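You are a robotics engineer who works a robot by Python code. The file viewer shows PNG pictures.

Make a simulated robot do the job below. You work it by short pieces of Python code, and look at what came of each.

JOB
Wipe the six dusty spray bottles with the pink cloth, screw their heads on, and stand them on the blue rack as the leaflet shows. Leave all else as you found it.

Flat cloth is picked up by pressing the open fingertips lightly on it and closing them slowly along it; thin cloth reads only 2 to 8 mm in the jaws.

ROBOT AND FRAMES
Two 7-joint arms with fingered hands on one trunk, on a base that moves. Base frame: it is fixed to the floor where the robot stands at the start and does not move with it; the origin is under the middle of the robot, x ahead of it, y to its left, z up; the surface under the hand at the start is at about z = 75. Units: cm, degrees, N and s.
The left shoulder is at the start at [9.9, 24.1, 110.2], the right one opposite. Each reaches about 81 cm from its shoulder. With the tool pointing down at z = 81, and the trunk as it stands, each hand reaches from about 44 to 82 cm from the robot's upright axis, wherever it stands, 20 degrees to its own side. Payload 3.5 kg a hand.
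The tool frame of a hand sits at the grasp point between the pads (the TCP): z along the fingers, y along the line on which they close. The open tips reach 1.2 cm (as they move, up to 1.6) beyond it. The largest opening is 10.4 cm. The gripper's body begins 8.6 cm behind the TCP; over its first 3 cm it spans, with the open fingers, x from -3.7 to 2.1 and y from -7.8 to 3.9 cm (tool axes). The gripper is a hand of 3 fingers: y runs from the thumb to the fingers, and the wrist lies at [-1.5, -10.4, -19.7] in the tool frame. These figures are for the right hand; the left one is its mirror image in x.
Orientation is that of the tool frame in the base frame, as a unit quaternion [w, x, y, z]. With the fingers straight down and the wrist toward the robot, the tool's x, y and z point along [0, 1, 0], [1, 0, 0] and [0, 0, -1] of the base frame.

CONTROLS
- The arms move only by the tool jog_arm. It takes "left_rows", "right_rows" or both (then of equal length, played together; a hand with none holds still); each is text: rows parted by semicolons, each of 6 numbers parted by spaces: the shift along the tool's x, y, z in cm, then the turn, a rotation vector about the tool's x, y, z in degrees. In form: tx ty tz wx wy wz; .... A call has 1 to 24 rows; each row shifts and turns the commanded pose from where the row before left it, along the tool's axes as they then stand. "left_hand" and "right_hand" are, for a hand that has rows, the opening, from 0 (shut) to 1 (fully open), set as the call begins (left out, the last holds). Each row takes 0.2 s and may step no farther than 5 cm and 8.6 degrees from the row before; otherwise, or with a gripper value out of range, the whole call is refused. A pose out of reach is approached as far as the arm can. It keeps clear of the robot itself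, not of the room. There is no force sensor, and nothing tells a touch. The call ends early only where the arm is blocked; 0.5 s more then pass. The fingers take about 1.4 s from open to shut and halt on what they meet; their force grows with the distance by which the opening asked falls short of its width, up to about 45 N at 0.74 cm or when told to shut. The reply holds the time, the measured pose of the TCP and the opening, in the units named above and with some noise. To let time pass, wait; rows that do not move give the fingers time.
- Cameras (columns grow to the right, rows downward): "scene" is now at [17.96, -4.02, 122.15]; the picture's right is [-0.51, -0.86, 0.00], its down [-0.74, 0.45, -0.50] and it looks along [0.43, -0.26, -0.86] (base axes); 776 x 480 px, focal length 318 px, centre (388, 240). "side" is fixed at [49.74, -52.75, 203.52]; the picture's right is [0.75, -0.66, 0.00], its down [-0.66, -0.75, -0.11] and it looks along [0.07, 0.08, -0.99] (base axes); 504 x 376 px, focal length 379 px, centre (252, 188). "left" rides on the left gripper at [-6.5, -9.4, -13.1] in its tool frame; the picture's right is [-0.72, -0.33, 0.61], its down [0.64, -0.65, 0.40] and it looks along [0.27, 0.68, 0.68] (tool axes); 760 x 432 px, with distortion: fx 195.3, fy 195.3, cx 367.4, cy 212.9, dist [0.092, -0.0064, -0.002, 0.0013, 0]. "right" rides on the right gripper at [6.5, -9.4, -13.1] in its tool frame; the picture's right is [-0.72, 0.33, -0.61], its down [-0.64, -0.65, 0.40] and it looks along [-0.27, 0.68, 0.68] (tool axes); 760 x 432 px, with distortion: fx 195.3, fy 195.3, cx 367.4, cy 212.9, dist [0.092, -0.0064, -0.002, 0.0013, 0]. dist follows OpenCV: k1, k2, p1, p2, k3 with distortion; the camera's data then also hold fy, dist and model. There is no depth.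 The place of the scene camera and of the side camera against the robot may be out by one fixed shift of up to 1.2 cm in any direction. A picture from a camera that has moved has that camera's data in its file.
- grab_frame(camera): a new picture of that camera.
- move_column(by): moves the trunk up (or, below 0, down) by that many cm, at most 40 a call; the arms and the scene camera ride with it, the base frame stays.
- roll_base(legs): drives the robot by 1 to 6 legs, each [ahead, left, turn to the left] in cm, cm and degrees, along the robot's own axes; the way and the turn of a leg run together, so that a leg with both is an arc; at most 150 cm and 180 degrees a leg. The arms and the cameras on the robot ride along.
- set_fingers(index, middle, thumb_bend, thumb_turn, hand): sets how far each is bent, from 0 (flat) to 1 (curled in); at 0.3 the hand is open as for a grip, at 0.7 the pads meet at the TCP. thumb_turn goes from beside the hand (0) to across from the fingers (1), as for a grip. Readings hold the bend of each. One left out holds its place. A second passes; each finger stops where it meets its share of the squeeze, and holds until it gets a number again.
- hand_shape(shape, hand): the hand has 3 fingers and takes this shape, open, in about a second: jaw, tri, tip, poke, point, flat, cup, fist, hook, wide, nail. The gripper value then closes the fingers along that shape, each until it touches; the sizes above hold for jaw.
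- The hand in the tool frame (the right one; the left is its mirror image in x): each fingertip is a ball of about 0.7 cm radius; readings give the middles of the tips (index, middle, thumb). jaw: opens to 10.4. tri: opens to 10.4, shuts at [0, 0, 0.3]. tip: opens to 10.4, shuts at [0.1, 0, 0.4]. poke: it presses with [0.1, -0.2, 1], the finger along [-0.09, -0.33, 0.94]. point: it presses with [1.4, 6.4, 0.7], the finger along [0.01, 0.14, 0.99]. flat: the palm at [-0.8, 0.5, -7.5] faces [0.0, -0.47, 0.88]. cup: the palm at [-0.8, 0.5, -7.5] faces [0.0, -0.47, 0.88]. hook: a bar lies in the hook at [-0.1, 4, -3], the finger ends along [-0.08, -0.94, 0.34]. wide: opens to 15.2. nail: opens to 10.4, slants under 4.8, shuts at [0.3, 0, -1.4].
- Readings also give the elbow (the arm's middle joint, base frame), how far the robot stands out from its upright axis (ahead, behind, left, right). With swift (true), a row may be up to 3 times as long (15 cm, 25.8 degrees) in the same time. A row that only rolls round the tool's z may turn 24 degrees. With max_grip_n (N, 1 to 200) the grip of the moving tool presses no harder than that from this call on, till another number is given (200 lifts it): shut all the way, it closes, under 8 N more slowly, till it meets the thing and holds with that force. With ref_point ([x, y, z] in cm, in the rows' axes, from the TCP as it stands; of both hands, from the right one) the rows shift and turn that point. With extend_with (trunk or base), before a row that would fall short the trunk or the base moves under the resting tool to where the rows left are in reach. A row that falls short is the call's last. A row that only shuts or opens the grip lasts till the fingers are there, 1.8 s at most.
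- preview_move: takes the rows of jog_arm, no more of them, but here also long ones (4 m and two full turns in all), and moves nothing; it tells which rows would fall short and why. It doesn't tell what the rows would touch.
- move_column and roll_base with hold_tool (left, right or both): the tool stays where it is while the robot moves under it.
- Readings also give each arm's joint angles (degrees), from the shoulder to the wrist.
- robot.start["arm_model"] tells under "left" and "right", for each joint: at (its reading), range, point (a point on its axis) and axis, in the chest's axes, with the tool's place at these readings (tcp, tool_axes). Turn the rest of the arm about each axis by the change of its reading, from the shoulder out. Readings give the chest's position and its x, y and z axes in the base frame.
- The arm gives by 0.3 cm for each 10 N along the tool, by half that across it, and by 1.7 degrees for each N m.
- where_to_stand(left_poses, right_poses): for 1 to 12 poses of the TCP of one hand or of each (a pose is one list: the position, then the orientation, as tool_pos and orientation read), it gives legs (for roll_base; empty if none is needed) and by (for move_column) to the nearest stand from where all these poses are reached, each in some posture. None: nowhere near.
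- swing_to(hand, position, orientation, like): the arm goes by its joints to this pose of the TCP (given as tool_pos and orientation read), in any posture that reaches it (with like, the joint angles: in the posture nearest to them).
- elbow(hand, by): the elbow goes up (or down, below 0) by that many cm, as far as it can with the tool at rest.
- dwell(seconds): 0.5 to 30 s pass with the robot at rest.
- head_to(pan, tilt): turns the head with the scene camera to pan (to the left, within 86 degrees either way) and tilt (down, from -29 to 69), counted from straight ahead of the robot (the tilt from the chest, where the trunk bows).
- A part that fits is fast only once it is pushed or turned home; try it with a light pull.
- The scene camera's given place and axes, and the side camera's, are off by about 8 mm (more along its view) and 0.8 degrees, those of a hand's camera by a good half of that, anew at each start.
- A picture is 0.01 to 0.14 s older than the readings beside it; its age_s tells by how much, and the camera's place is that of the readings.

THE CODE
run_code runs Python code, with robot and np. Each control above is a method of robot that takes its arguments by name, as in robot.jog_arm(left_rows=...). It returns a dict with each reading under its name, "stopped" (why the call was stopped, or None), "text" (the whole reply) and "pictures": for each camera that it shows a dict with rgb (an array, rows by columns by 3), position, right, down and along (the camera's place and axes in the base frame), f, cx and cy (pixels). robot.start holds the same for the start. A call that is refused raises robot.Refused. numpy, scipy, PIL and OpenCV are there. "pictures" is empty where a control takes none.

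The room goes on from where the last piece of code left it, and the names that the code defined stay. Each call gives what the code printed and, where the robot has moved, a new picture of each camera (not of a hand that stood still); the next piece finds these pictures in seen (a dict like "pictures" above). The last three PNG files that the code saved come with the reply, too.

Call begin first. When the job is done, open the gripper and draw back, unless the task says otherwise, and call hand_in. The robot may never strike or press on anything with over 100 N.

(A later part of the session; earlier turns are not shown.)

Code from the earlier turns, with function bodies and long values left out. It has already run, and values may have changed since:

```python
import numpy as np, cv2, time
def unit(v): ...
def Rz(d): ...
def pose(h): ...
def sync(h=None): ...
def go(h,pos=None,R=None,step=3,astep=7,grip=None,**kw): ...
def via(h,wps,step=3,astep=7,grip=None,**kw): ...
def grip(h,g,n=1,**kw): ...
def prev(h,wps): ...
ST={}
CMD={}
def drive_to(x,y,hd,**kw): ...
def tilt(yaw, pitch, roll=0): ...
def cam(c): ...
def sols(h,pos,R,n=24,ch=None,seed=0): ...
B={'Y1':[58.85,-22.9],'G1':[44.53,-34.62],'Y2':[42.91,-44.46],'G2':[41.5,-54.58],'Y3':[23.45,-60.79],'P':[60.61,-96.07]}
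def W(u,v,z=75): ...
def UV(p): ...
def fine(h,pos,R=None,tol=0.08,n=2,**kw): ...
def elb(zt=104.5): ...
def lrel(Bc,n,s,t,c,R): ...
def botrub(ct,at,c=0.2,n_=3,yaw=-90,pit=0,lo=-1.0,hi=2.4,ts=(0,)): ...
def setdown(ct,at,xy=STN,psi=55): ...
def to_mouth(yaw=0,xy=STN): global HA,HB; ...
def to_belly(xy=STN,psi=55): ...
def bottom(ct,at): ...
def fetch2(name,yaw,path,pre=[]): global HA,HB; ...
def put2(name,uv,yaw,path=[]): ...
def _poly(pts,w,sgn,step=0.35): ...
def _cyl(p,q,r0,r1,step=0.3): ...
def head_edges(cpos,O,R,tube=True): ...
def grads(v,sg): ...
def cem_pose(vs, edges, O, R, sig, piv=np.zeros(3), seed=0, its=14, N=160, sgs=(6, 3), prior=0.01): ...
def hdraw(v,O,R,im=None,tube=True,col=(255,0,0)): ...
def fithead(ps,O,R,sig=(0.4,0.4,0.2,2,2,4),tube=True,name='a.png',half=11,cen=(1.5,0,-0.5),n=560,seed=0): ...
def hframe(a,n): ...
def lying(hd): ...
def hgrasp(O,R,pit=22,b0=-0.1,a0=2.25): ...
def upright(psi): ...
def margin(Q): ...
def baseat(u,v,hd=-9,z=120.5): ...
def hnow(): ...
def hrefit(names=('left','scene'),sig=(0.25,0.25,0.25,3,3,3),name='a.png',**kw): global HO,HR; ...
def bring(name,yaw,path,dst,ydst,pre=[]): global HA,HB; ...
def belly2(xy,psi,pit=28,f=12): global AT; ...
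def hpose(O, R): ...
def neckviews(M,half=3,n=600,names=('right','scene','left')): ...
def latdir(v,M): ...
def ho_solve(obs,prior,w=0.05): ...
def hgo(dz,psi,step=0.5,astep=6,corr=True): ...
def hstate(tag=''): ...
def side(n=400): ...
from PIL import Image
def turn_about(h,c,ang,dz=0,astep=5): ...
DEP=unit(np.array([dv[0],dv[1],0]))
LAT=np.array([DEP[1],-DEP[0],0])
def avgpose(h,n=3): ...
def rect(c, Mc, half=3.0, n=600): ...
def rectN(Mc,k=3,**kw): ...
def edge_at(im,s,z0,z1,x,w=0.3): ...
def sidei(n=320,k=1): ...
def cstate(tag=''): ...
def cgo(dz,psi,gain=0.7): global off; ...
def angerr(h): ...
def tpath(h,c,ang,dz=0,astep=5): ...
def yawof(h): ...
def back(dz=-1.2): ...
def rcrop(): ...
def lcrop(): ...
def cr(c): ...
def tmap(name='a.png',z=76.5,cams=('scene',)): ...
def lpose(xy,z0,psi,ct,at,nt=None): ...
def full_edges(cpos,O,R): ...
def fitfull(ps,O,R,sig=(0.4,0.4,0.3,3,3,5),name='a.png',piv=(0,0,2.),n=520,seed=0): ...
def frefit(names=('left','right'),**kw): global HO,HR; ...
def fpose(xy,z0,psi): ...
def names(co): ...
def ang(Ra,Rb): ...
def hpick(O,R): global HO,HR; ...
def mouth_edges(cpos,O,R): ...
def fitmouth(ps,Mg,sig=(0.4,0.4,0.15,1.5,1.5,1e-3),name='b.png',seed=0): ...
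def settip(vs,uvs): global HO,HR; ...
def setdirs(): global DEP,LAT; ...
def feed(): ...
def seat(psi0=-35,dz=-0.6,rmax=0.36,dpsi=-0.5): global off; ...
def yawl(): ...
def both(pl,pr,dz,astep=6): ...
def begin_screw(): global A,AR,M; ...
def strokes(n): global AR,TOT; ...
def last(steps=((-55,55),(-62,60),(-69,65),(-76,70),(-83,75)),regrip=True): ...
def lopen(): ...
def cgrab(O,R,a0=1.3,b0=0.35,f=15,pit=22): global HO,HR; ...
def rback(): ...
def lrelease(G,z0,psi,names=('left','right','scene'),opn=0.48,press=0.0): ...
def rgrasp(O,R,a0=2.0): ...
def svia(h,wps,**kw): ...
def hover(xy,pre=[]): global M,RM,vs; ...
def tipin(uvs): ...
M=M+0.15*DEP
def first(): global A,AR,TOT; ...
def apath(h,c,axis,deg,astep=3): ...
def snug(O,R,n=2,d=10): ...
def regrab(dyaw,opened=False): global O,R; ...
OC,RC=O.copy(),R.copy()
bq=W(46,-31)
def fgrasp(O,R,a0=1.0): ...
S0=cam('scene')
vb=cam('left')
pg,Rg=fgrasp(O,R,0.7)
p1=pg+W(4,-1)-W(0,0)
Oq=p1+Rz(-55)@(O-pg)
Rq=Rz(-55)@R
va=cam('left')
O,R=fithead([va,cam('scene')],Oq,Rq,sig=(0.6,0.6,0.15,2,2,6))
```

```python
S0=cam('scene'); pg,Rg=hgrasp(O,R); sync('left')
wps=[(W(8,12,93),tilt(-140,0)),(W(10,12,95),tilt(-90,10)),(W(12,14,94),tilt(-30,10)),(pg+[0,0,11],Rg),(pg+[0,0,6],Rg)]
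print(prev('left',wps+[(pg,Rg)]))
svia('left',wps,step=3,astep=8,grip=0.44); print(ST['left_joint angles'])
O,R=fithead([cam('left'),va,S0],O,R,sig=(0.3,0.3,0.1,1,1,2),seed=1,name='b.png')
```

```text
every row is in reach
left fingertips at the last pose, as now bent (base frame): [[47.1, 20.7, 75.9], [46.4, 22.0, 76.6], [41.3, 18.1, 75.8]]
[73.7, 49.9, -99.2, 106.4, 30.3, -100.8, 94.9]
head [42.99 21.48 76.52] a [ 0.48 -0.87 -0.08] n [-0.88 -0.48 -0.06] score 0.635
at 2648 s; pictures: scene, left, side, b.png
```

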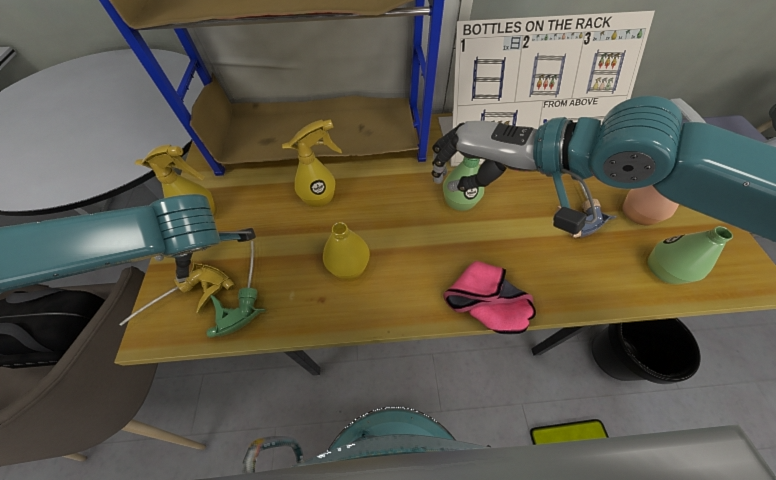

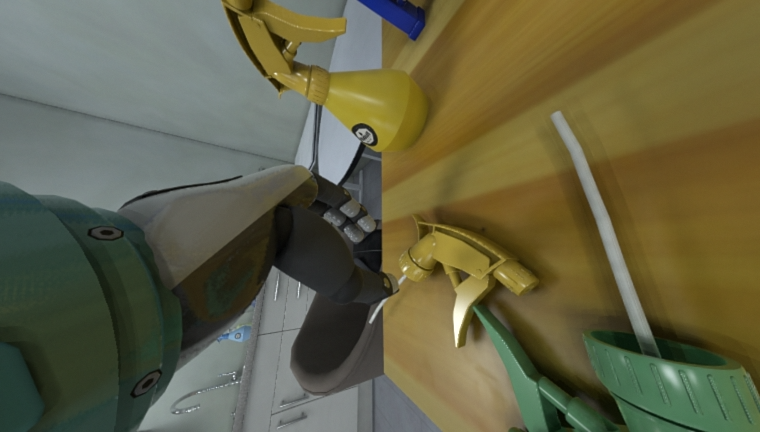

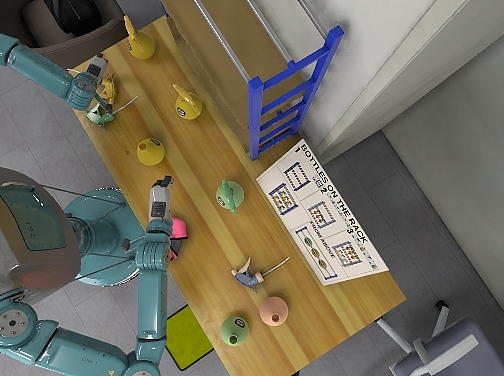

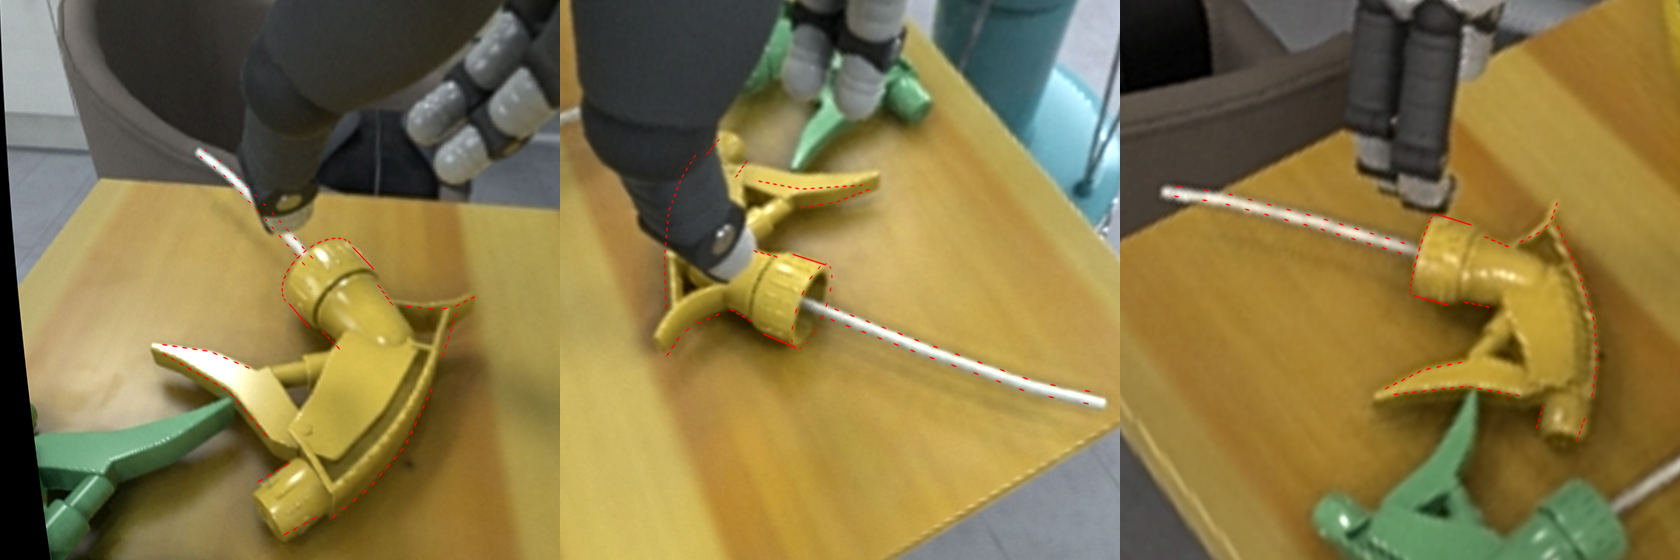

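```python
v=hpick(O,R)
Image.fromarray(cam('left')['rgb']).save('c.png')
HO=np.array([2.2,-0.2,0.85]); HR=hframe(np.array([-0.94,-0.07,-0.33]),np.array([0.07,-1,0.02]))
sync(); p,Rt=CMD['left']
svia('left',[(p+[0,0,6],Rt),(W(14,17,97),Rz(-40)@Rt)],step=3,astep=8)
bq=W(50,-38); drive_to(bq[0],bq[1],-8.7)
print(UV(pose('right')[0]),ST['right_joint angles'])
via('right',[(W(56,14,97),tilt(50,25))],astep=8); elb()
xy=belly2(np.array(B['Y3']),70)
print(ST['right_joint angles'],ST['left_joint angles'],ST['left_finger_gap'])
```

```text
err [-0.03 -0.09 -0.01]
gap 2.45 [[-0.6, 1.44, 0.53], [1.1, 2.1, 0.34], [-0.08, -2.47, 0.28]] [2.11 0.08 0.95] [-0.93 -0.   -0.37]
gap 2.31
base [-13.26, -11.86, -8.9] None
[61.68  9.27] [56.5, 59.7, -60.0, 123.3, 65.0, -33.5, 6.2]
elbow 107.81 -> 104.12 [ 52.  40. -50. 108.  69. -44. -10.]
located [ 40.68 -11.44] [41.22 15.65] moved [0. 0.] views [array([-0.07,  0.02]), array([0.05, 0.02])]
belly 8.58 [[0.6, 5.0, 0.42], [-1.08, 5.1, 0.34], [0.06, -4.87, 0.22]]
[24.5, 0.9, -39.6, 72.6, 15.3, -17.5, 68.1] [92.6, 64.2, -96.7, 129.8, 33.7, -87.1, 59.5] 2.35
at 2666 s; pictures: scene, right, left, side, c.png, b.png
```

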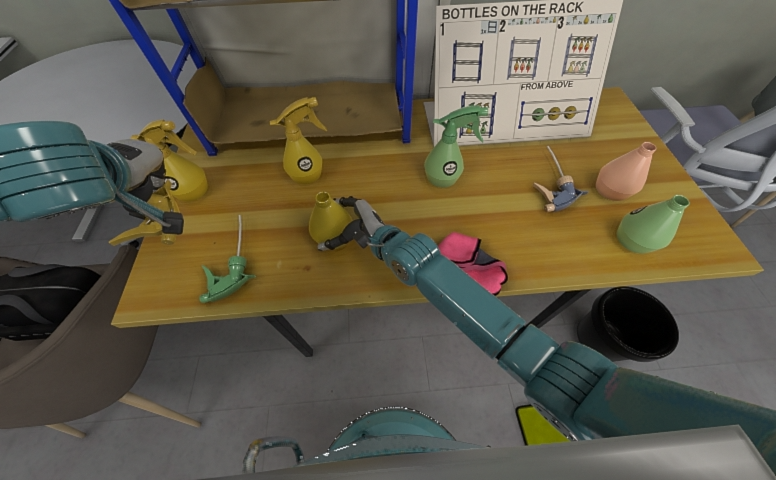

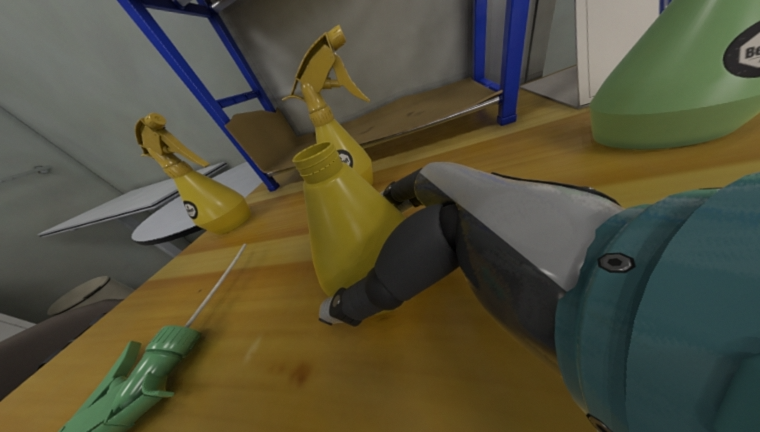

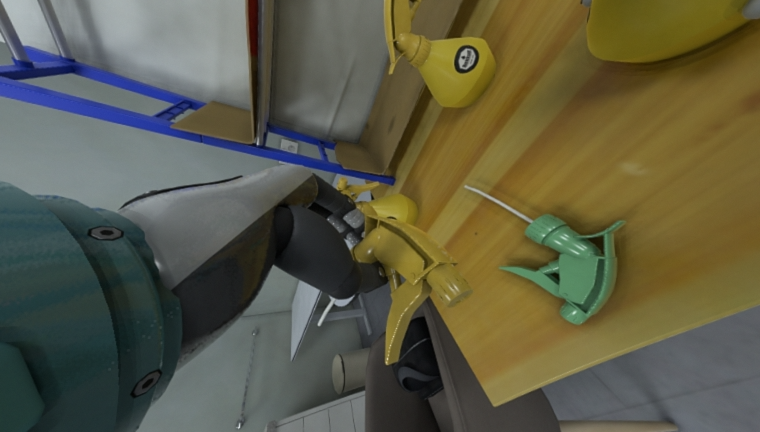

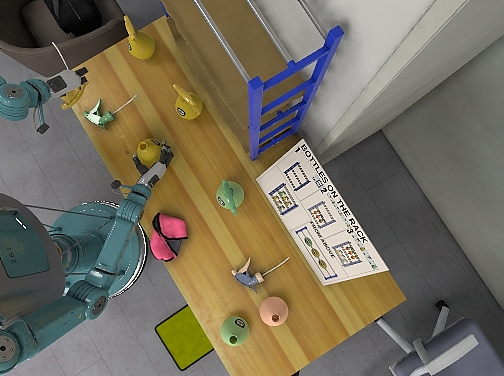

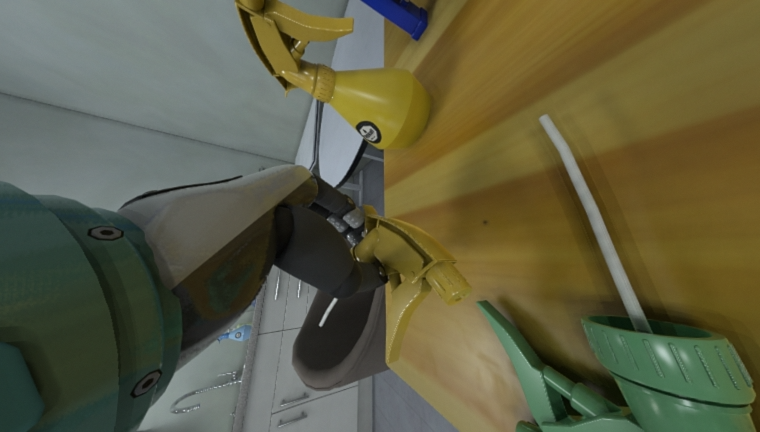

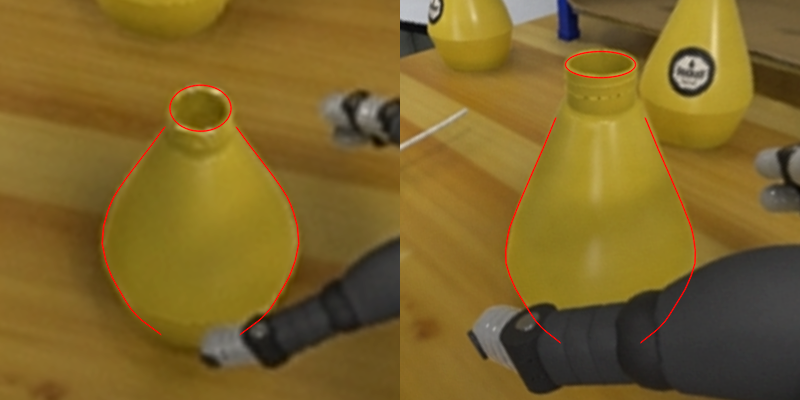

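```python
p,Rt=CMD['left']
hover(xy,[(W(16,16,103),Rt)])
```

```text
[57.9, 42.4, -69.5, 130.7, -5.2, -77.2, 154.0] 2.37
mouth [ 40.78 -11.44  88.3 ] tilt [-1.   0.4] score 0.617
mouth [ 40.75 -11.44  88.31] tilt [-1.   0.5] score 0.619
[array([252., 244.]), array([261., 267.]), array([270., 268.])]
at 2672 s; pictures: scene, left, side, b.png, a.png
```

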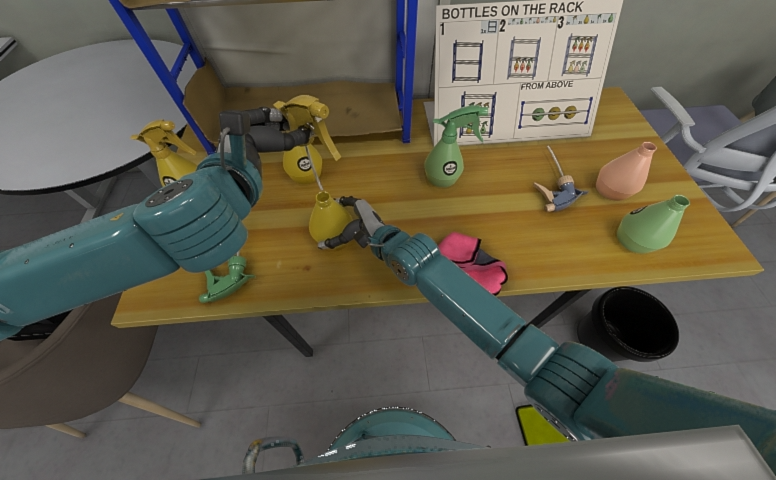

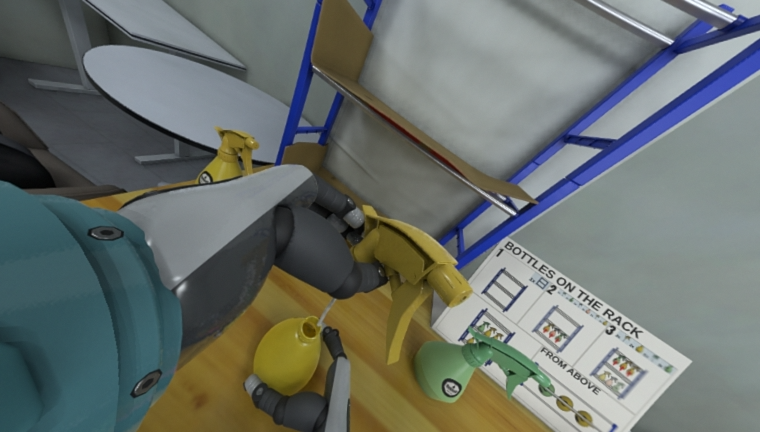

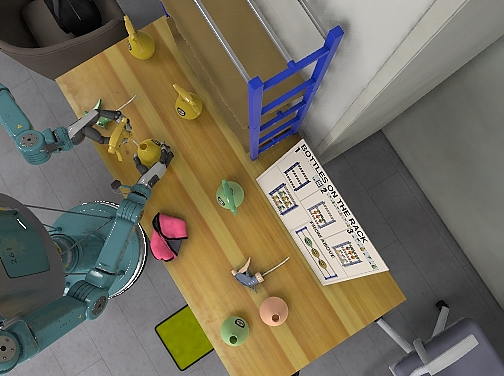

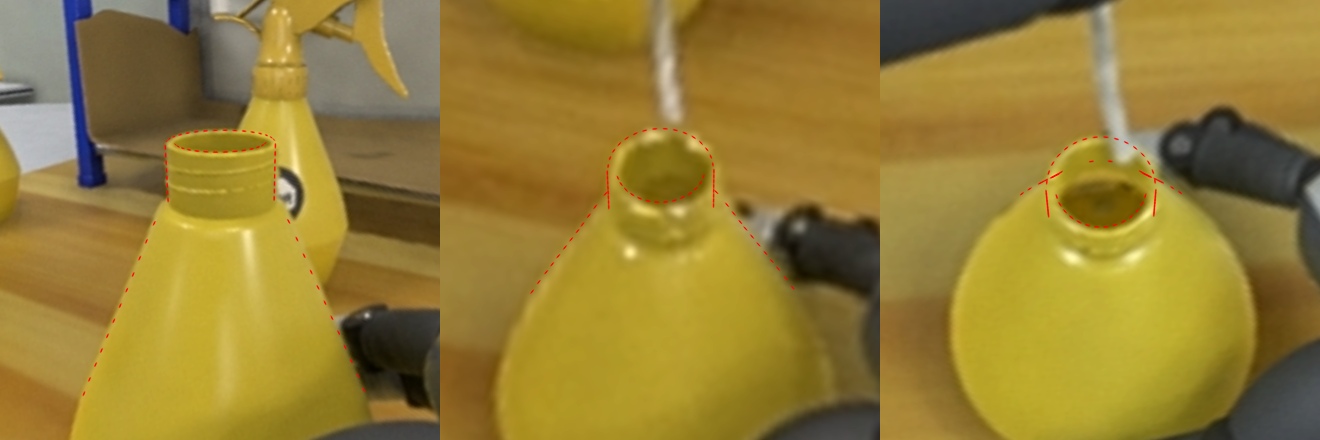

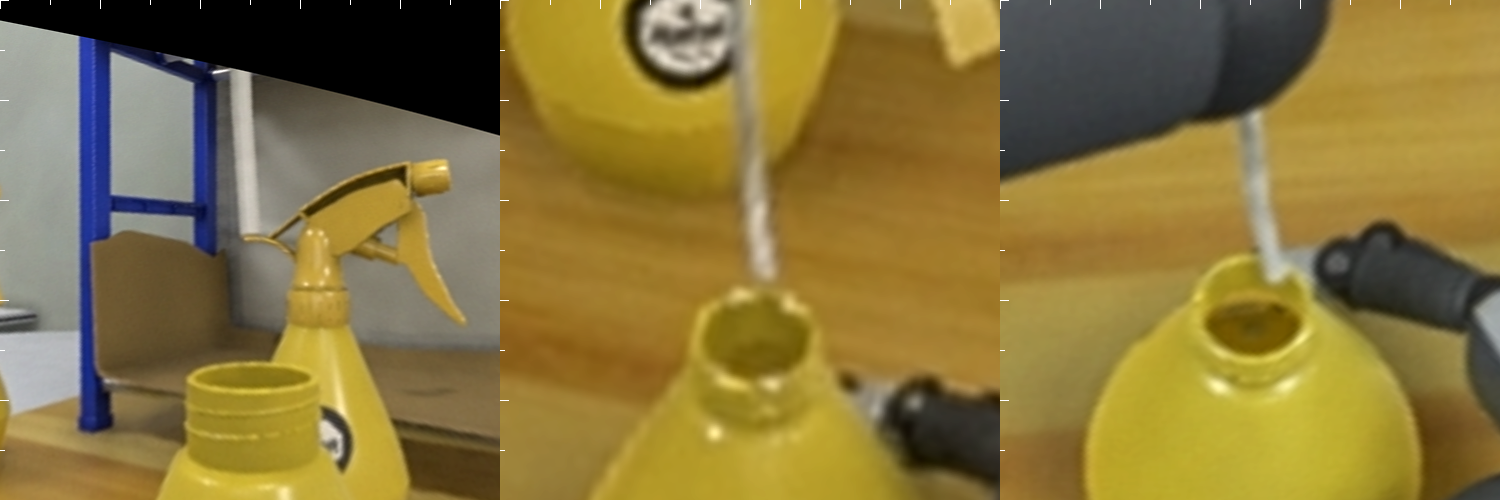

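```python
tipin([(250,235),(267,278),(278,276)])
NV=feed()
```

```text
tip [ 39.85 -11.81  91.08] model [ 40.2  -11.7   90.94] tilt fix 1.6124306479549138 [array([1. , 1.1]), array([-2.4, -2.8]), array([2.2, 1.9])]
[ 2.21 -0.26  0.83] [-0.95 -0.04 -0.32]
-105 dep 0.01 lat 0.09 z 0.59 yaw 255 tilt [-0.2  0.1] errL [-0.12  0.24 -0.07] errR [-0.01  0.01 -0.11] gap 2.1
-35 dep 0.00 lat 0.10 z 0.68 yaw -35 tilt [0. 0.] errL [ 0.09 -0.07  0.03] errR [-0.02  0.01 -0.1 ] gap 2.09
at 2683 s; pictures: scene, left, side, b.png, a.png
```

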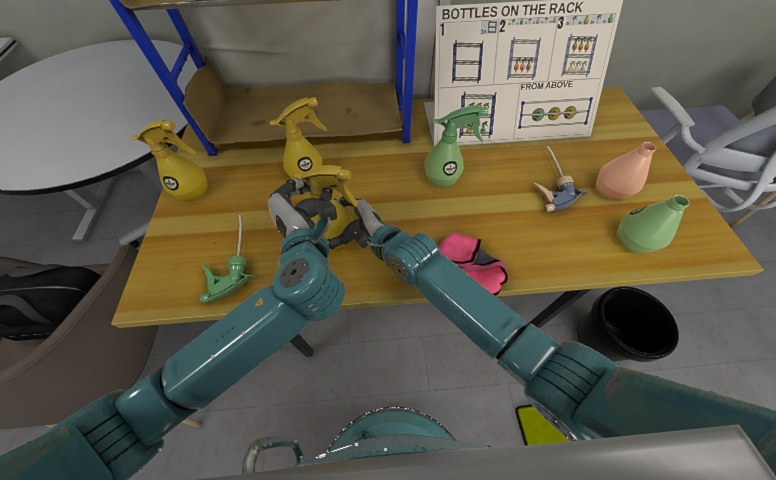

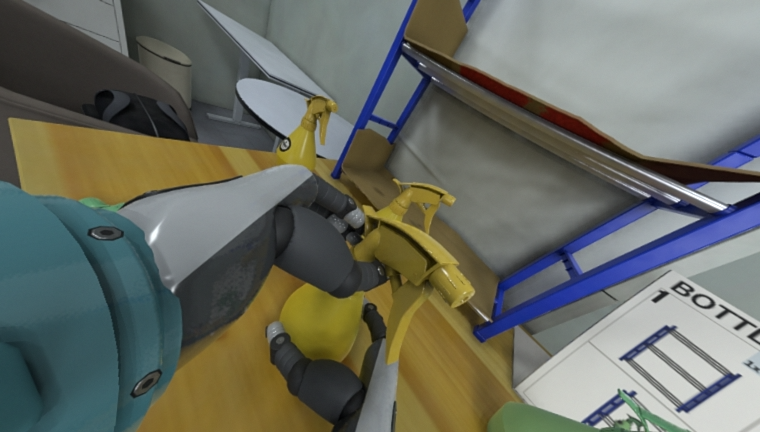

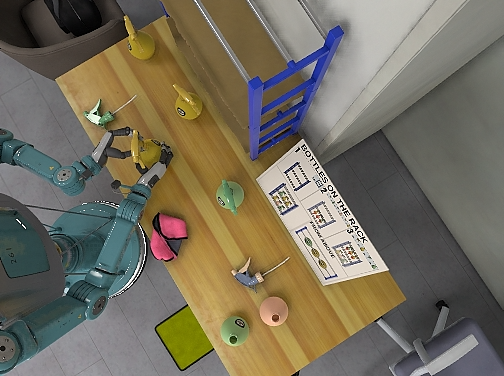

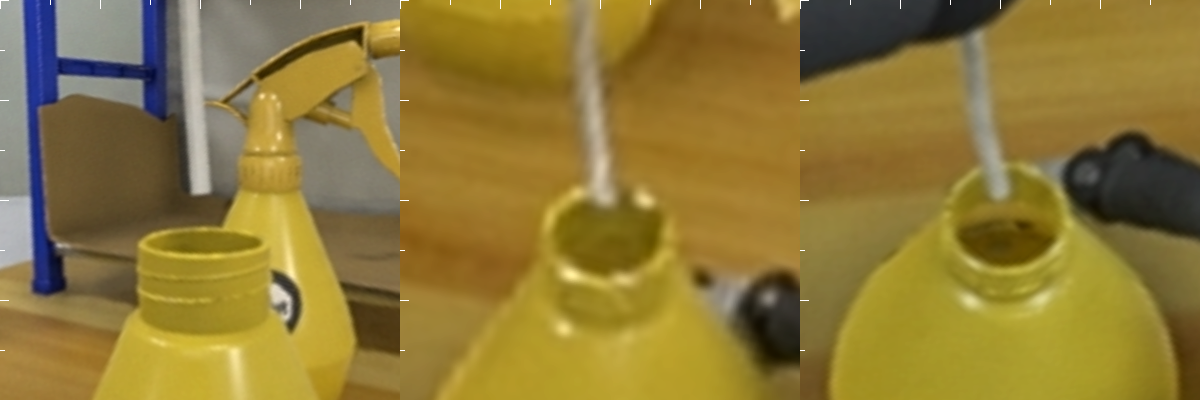

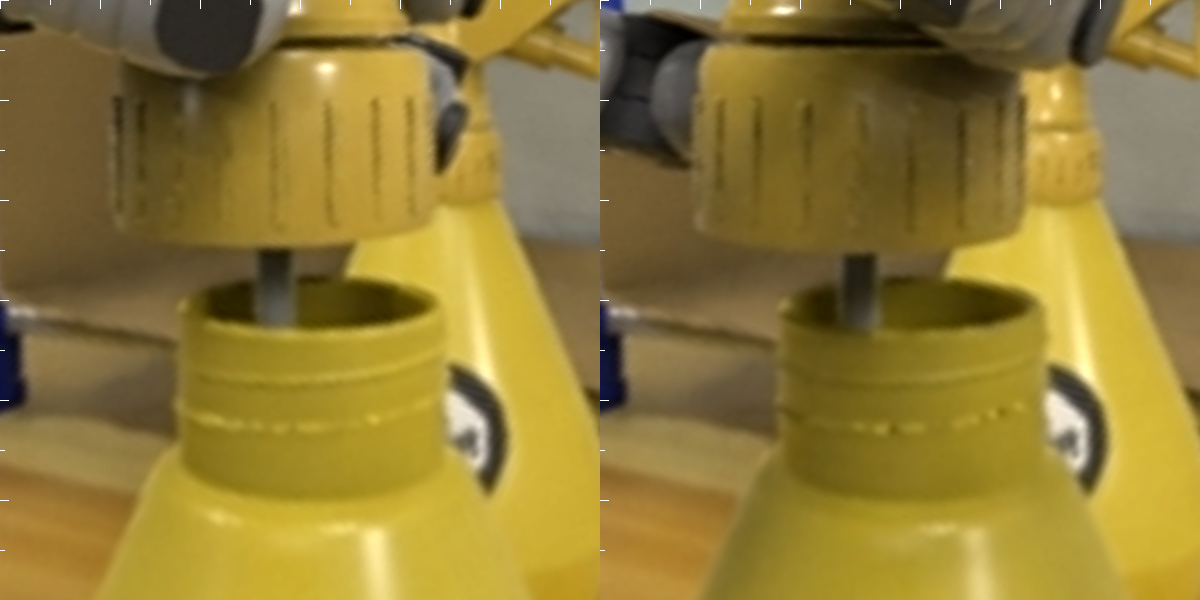

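```python
def correct(tx1,tx2,nx,dzz,m=-0.05):
    global HO,M
    r1=(tx1-300)/100-NV[0][0]@LAT-m; r2=(tx2-300)/100-NV[1][0]@LAT-m
    d=(r1-r2*0.342)/0.94; print('delta dep',d,'lat',r2)
    p,Rt=pose('left'); HO=HO+Rt.T@(d*DEP+r2*LAT+np.array([0,0,dzz])); M=M+((nx-300)/100-m)*LAT+0.15*DEP; print(HO)
correct(276,259,312.5,0.05)
done,ps_=seat()
print(done,ps_)
Image.open('a.png').save('b.png')
if done: first()
```

```text
delta dep -0.1286286292489106 lat -0.45841104237169233
[ 2.3  -0.11  0.39]
0.10 -35 dep 0.08 lat -0.14 z 0.05 yaw -35 tilt [0. 0.] errL [-0.11  0.15 -0.05] errR [-0.02  0.01 -0.1 ] gap 2.09
-0.25 -35 dep 0.03 lat 0.19 z -0.19 yaw -35 tilt [-0.2  0.1] errL [-0.03 -0.08  0.06] errR [-0.02  0.   -0.11] gap 2.09
-0.60 -35 dep 0.15 lat 0.09 z -0.38 yaw -35 tilt [-0.1  0.1] errL [ 0.11 -0.04  0.22] errR [-0.04  0.02 -0.11] gap 2.14
r 0.15 dep 0.11 lat 0.10 z -0.42 yaw -39 tilt [-0.1  0.1] errL [-0.07 -0.02  0.18] errR [-0.04  0.03 -0.1 ] gap 2.03
r 0.21 dep -0.30 lat 0.02 z -0.75 yaw -43 tilt [ 0.5 -0. ] errL [-0.14 -0.04 -0.15] errR [-0.01 -0.02 -0.13] gap 1.94
True -43.0
-0.90 -43 dep -0.02 lat 0.03 z -0.83 yaw -43 tilt [ 0.2 -0.1] errL [-0.06 -0.05  0.07] errR [-0.02 -0.01 -0.11] gap 1.95
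-1.30 -43 dep 0.08 lat -0.10 z -1.28 yaw -43 tilt [0.2 0.1] errL [-0.02  0.1   0.02] errR [ 0.2  -0.06 -0.03] gap 1.93
A [ 40.76 -11.64  88.31] AR [ 40.68 -11.44  79.3 ]
 dep -0.01 lat -0.00 z -1.29 yaw 245 tilt [-0.1 -0. ] errL [-0.07  0.    0.01] errR [-0.05  0.02  0.02] gap 2.0
 dep -0.19 lat -0.13 z -0.83 yaw 245 tilt [ 0.  -0.2] errL [-0.27  0.05 -0.33] errR [ 0.18 -0.18  0.21] gap 2.0
 dep 0.05 lat -0.06 z -1.29 yaw 245 tilt [-0.  0.] errL [-0.03  0.08 -0.04] errR [ 0.15 -0.12  0.01] gap 2.0
101.99999999999997
at 2695 s; pictures: scene, right, left, side, b.png, a.png
```

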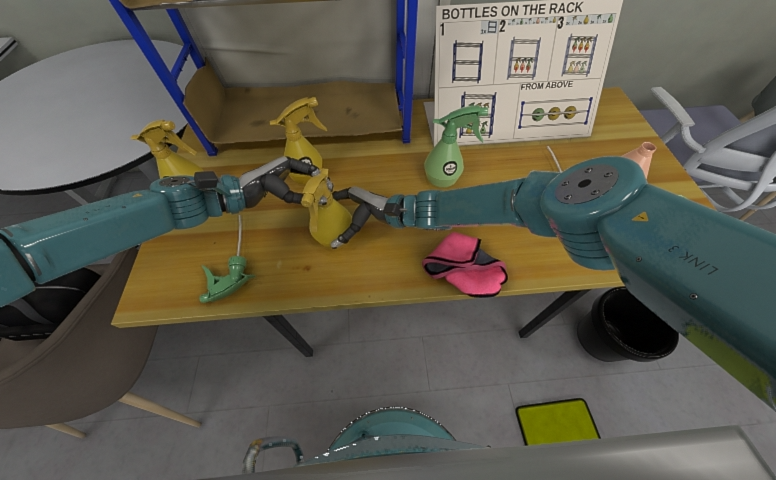

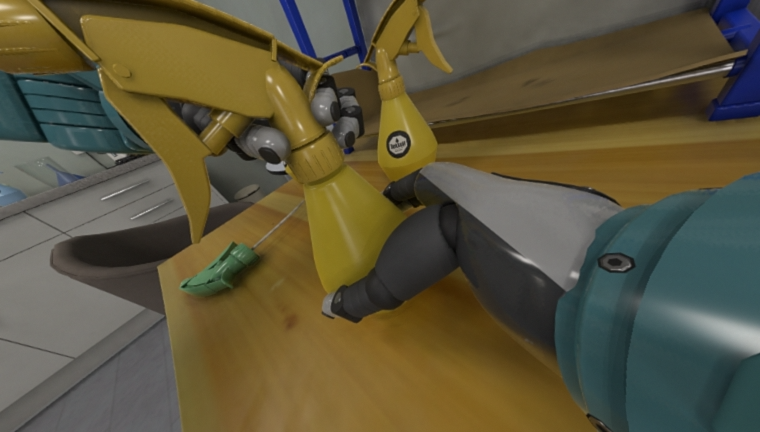

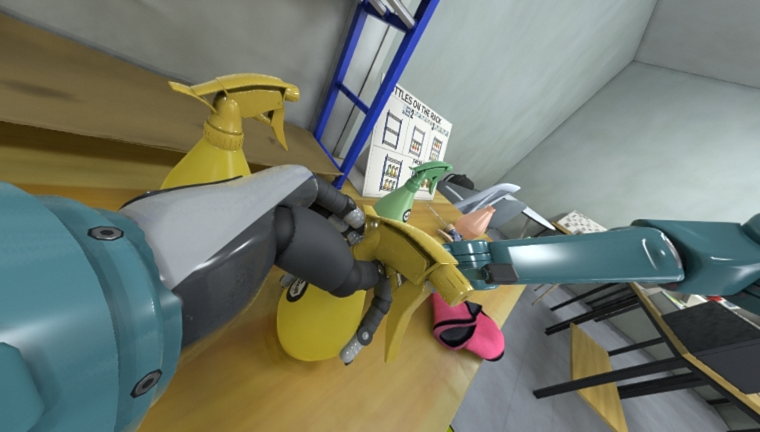

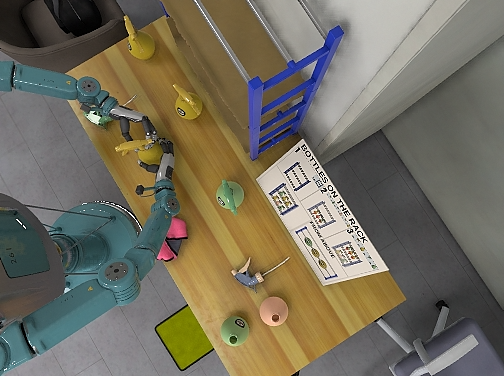

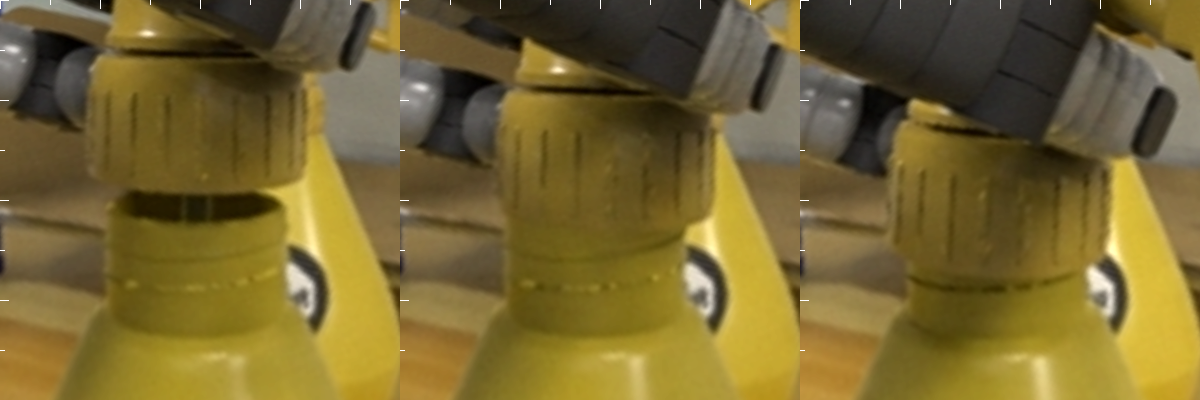

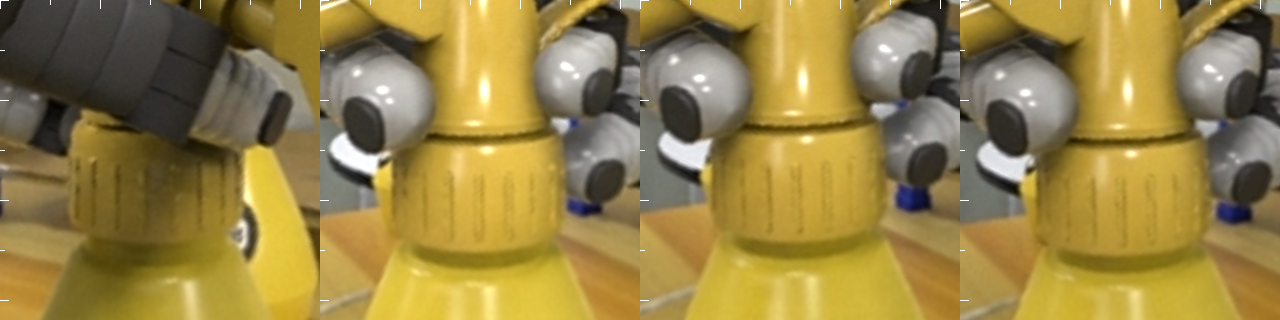

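```python
strokes(4)
```

```text
regrip 8.31
207 dep -0.06 lat -0.28 z -1.25 yaw 245 tilt [0.  0.2] errL [-0.17  0.16  0.06] errR [-0.03  0.    0.04] gap 2.14
[-0.22  0.05 -0.18] [ 0.05 -0.02  0.12] 8.26
regrip 8.29
312 dep 0.01 lat 0.04 z -1.50 yaw 245 tilt [ 0.1 -0. ] errL [ 0.02 -0.12 -0.13] errR [ 0.22  0.17 -0.03] gap 2.1
[ 0.02  0.09 -0.05] [ 0.15 -0.36 -0.09] 8.21
regrip 8.85
417 dep 0.11 lat -0.21 z -1.63 yaw 245 tilt [ 0.  -0.2] errL [ 0.02  0.14 -0.19] errR [ 0.04  0.23 -0.03] gap 2.1
[ 0.24  0.04 -0.05] [ 0.    0.11 -0.1 ] 8.85
regrip 8.36
522 dep -0.07 lat 0.04 z -1.62 yaw 245 tilt [0.2 0.4] errL [-0.05 -0.13 -0.12] errR [0.18 0.22 0.04] gap 2.06
[-0.36  0.22  0.02] [ 0.24 -0.01 -0.17] 8.2
at 2735 s; pictures: scene, left, side, a.png
```

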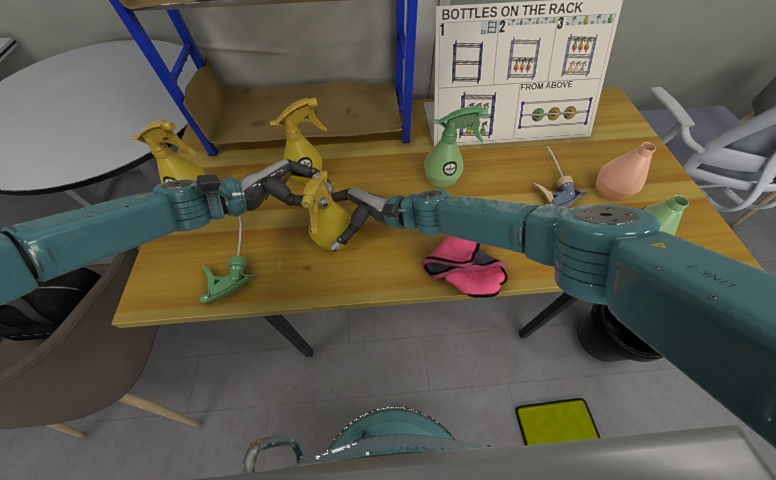

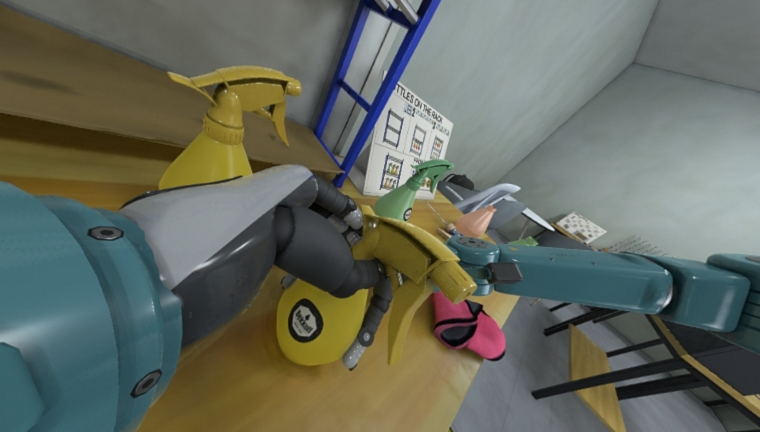

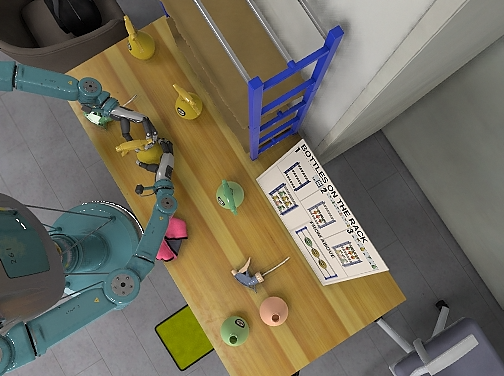

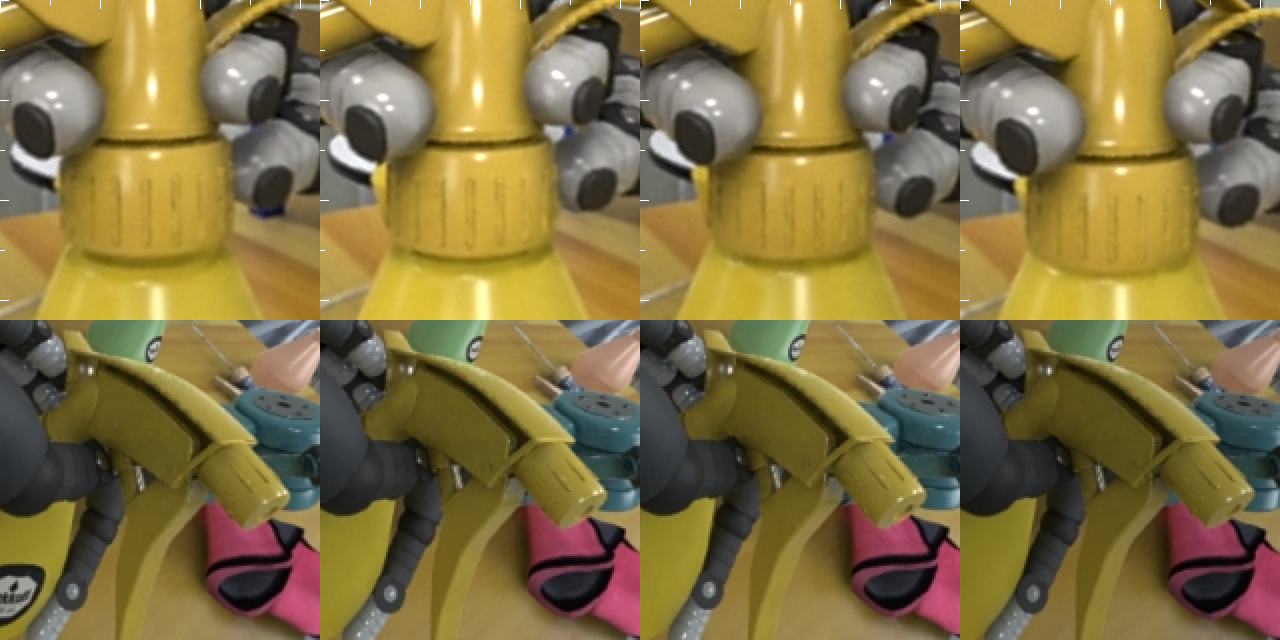

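```python
M=M+[0,0,-0.15]
back(-1.4); grip('left',0.0,max_grip_n=24); print(ST['left_finger_gap'])
last(((-55,55),(-62,60),(-69,65),(-76,70),(-82,75),(-88,80)),False)
```

```text
regrip 8.32
1.59
 dep 0.05 lat -0.17 z -1.45 yaw -55 tilt [-0.4  0.1] errL [-0.05  0.09  0.05] errR [ 0.04  0.33 -0.11] gap 1.59
[-0.12 -0.43 -0.13] [ 0.09  0.18 -0.02] 8.44
 dep 0.06 lat -0.14 z -1.51 yaw -62 tilt [-0.2 -0.1] errL [-0.01  0.07 -0.01] errR [ 0.    0.26 -0.14] gap 1.57
[ 0.12 -0.22  0.29] [-0.08 -0.04 -0.46] 8.42
 dep 0.14 lat 0.00 z -1.61 yaw -68 tilt [-0.3 -0.2] errL [ 0.11 -0.04 -0.11] errR [ 0.19  0.18 -0.2 ] gap 1.57
[ 0.17 -0.32  0.91] [-0.24 -0.2  -0.61] 8.37
 dep 0.08 lat 0.06 z -1.72 yaw -75 tilt [-0.2  0.3] errL [ 0.09 -0.09 -0.22] errR [ 0.15  0.18 -0.12] gap 1.58
[-0.32 -0.15  1.37] [-0.12 -0.37 -0.85] 8.43
 dep 0.00 lat 0.07 z -1.55 yaw -81 tilt [0.2 0.9] errL [ 0.03 -0.1  -0.05] errR [ 0.11  0.48 -0.09] gap 1.38
[-0.93  0.22  1.37] [ 0.15 -0.21 -0.95] 8.42
 dep 0.05 lat -0.00 z -1.53 yaw -87 tilt [0.1 0.6] errL [ 0.05 -0.04 -0.03] errR [ 0.16  0.13 -0.01] gap 1.43
[-0.63  0.12  1.29] [ 0.09 -0.   -1.35] 8.42
at 2748 s; pictures: scene, right, left, side, b.png, a.png
```

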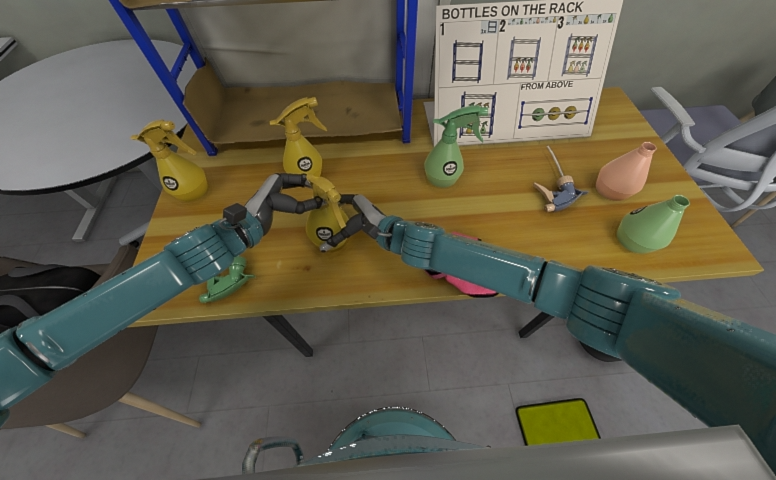

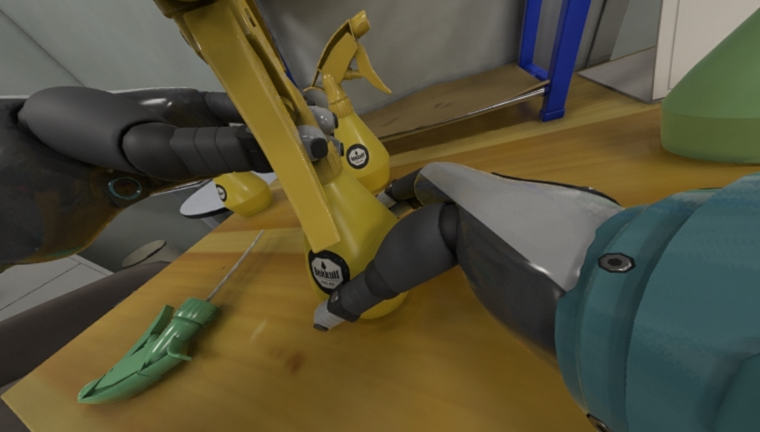

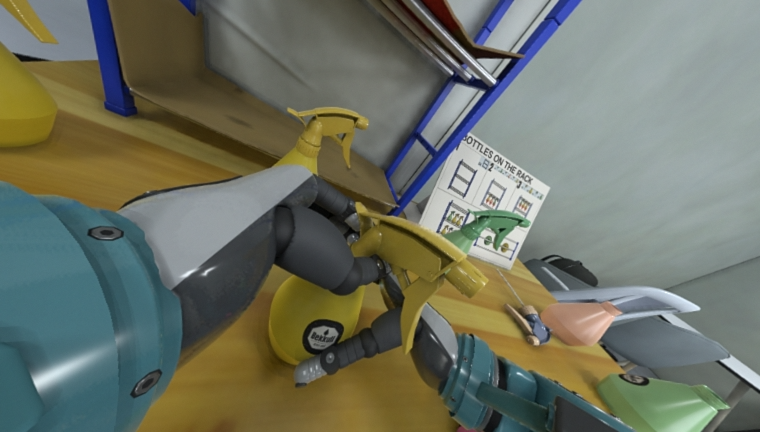

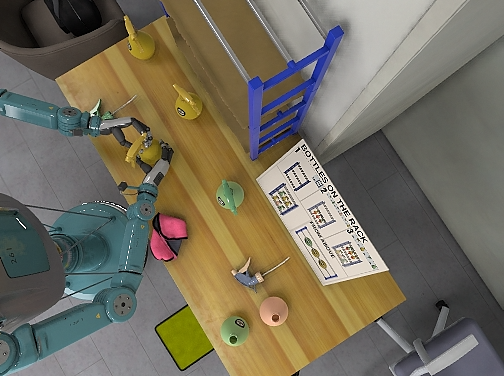

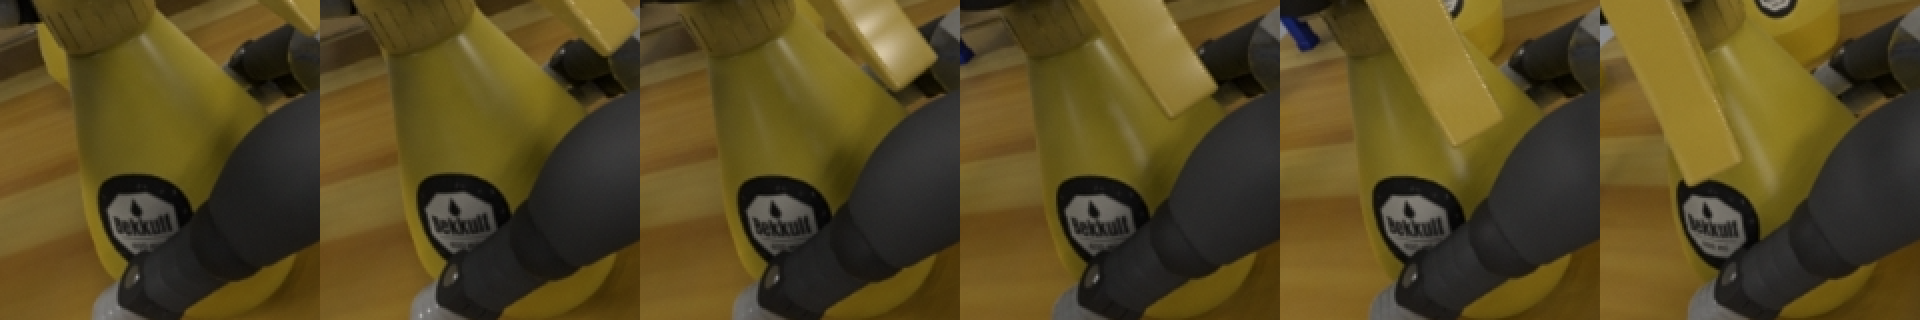

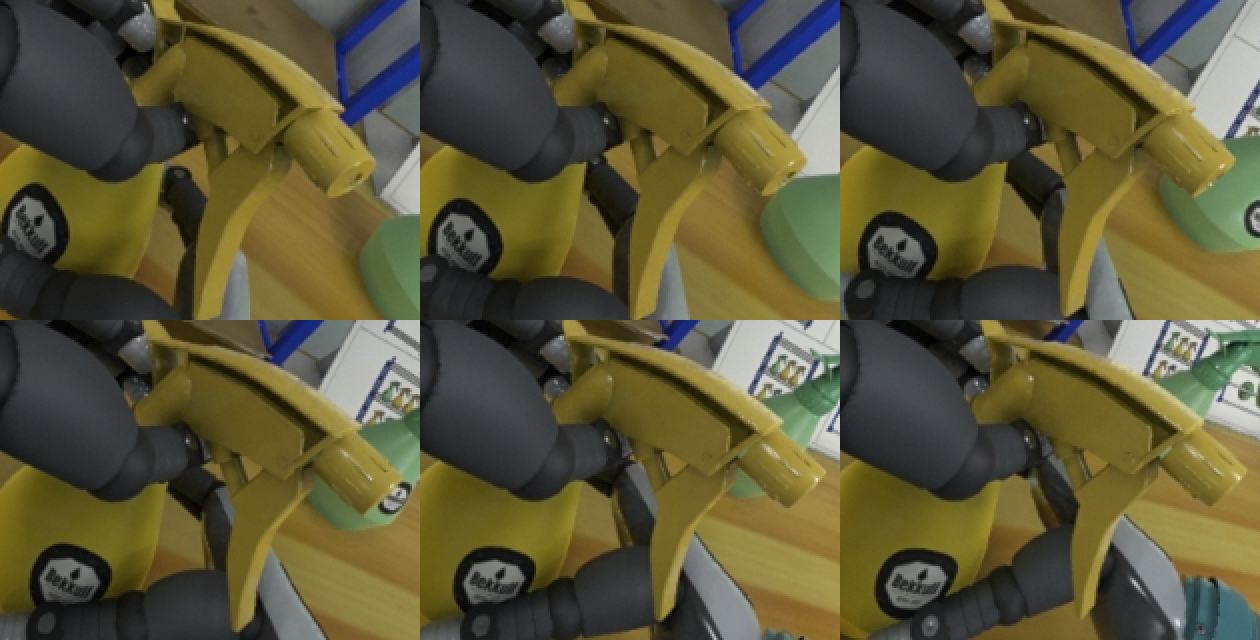

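```python
both(-82,77,-1.5)
lopen()
O,R=regrab(12,opened=True)
```

```text
base [ 40.92 -10.59  73.62] [40.34 15.75] tilt [ 0.6 -1.2] nozzle hd -159 score 0.461
base [ 40.9  -10.61  73.59] [40.36 15.74] tilt [ 0.9 -0.5] nozzle hd -158 score 0.466
[[-2.4  2.1  2.7]
 [-2.5  1.8  1.1]
 [ 3.5  0.5  2.4]]
collar grip 2.73 [[-0.61, 1.27, 0.41], [1.08, 1.93, 0.39], [0.01, -2.79, 0.24]]
base [ 41.14 -12.27  75.29] [41.97 16.22] tilt [-0.4  8.5] nozzle hd -161 score 0.404
HO [1.28 0.27 0.12] a [-0.86  0.03 -0.52] n [-0.01 -1.   -0.05]
at 2763 s; pictures: scene, right, left, side, b.png, a.png
```

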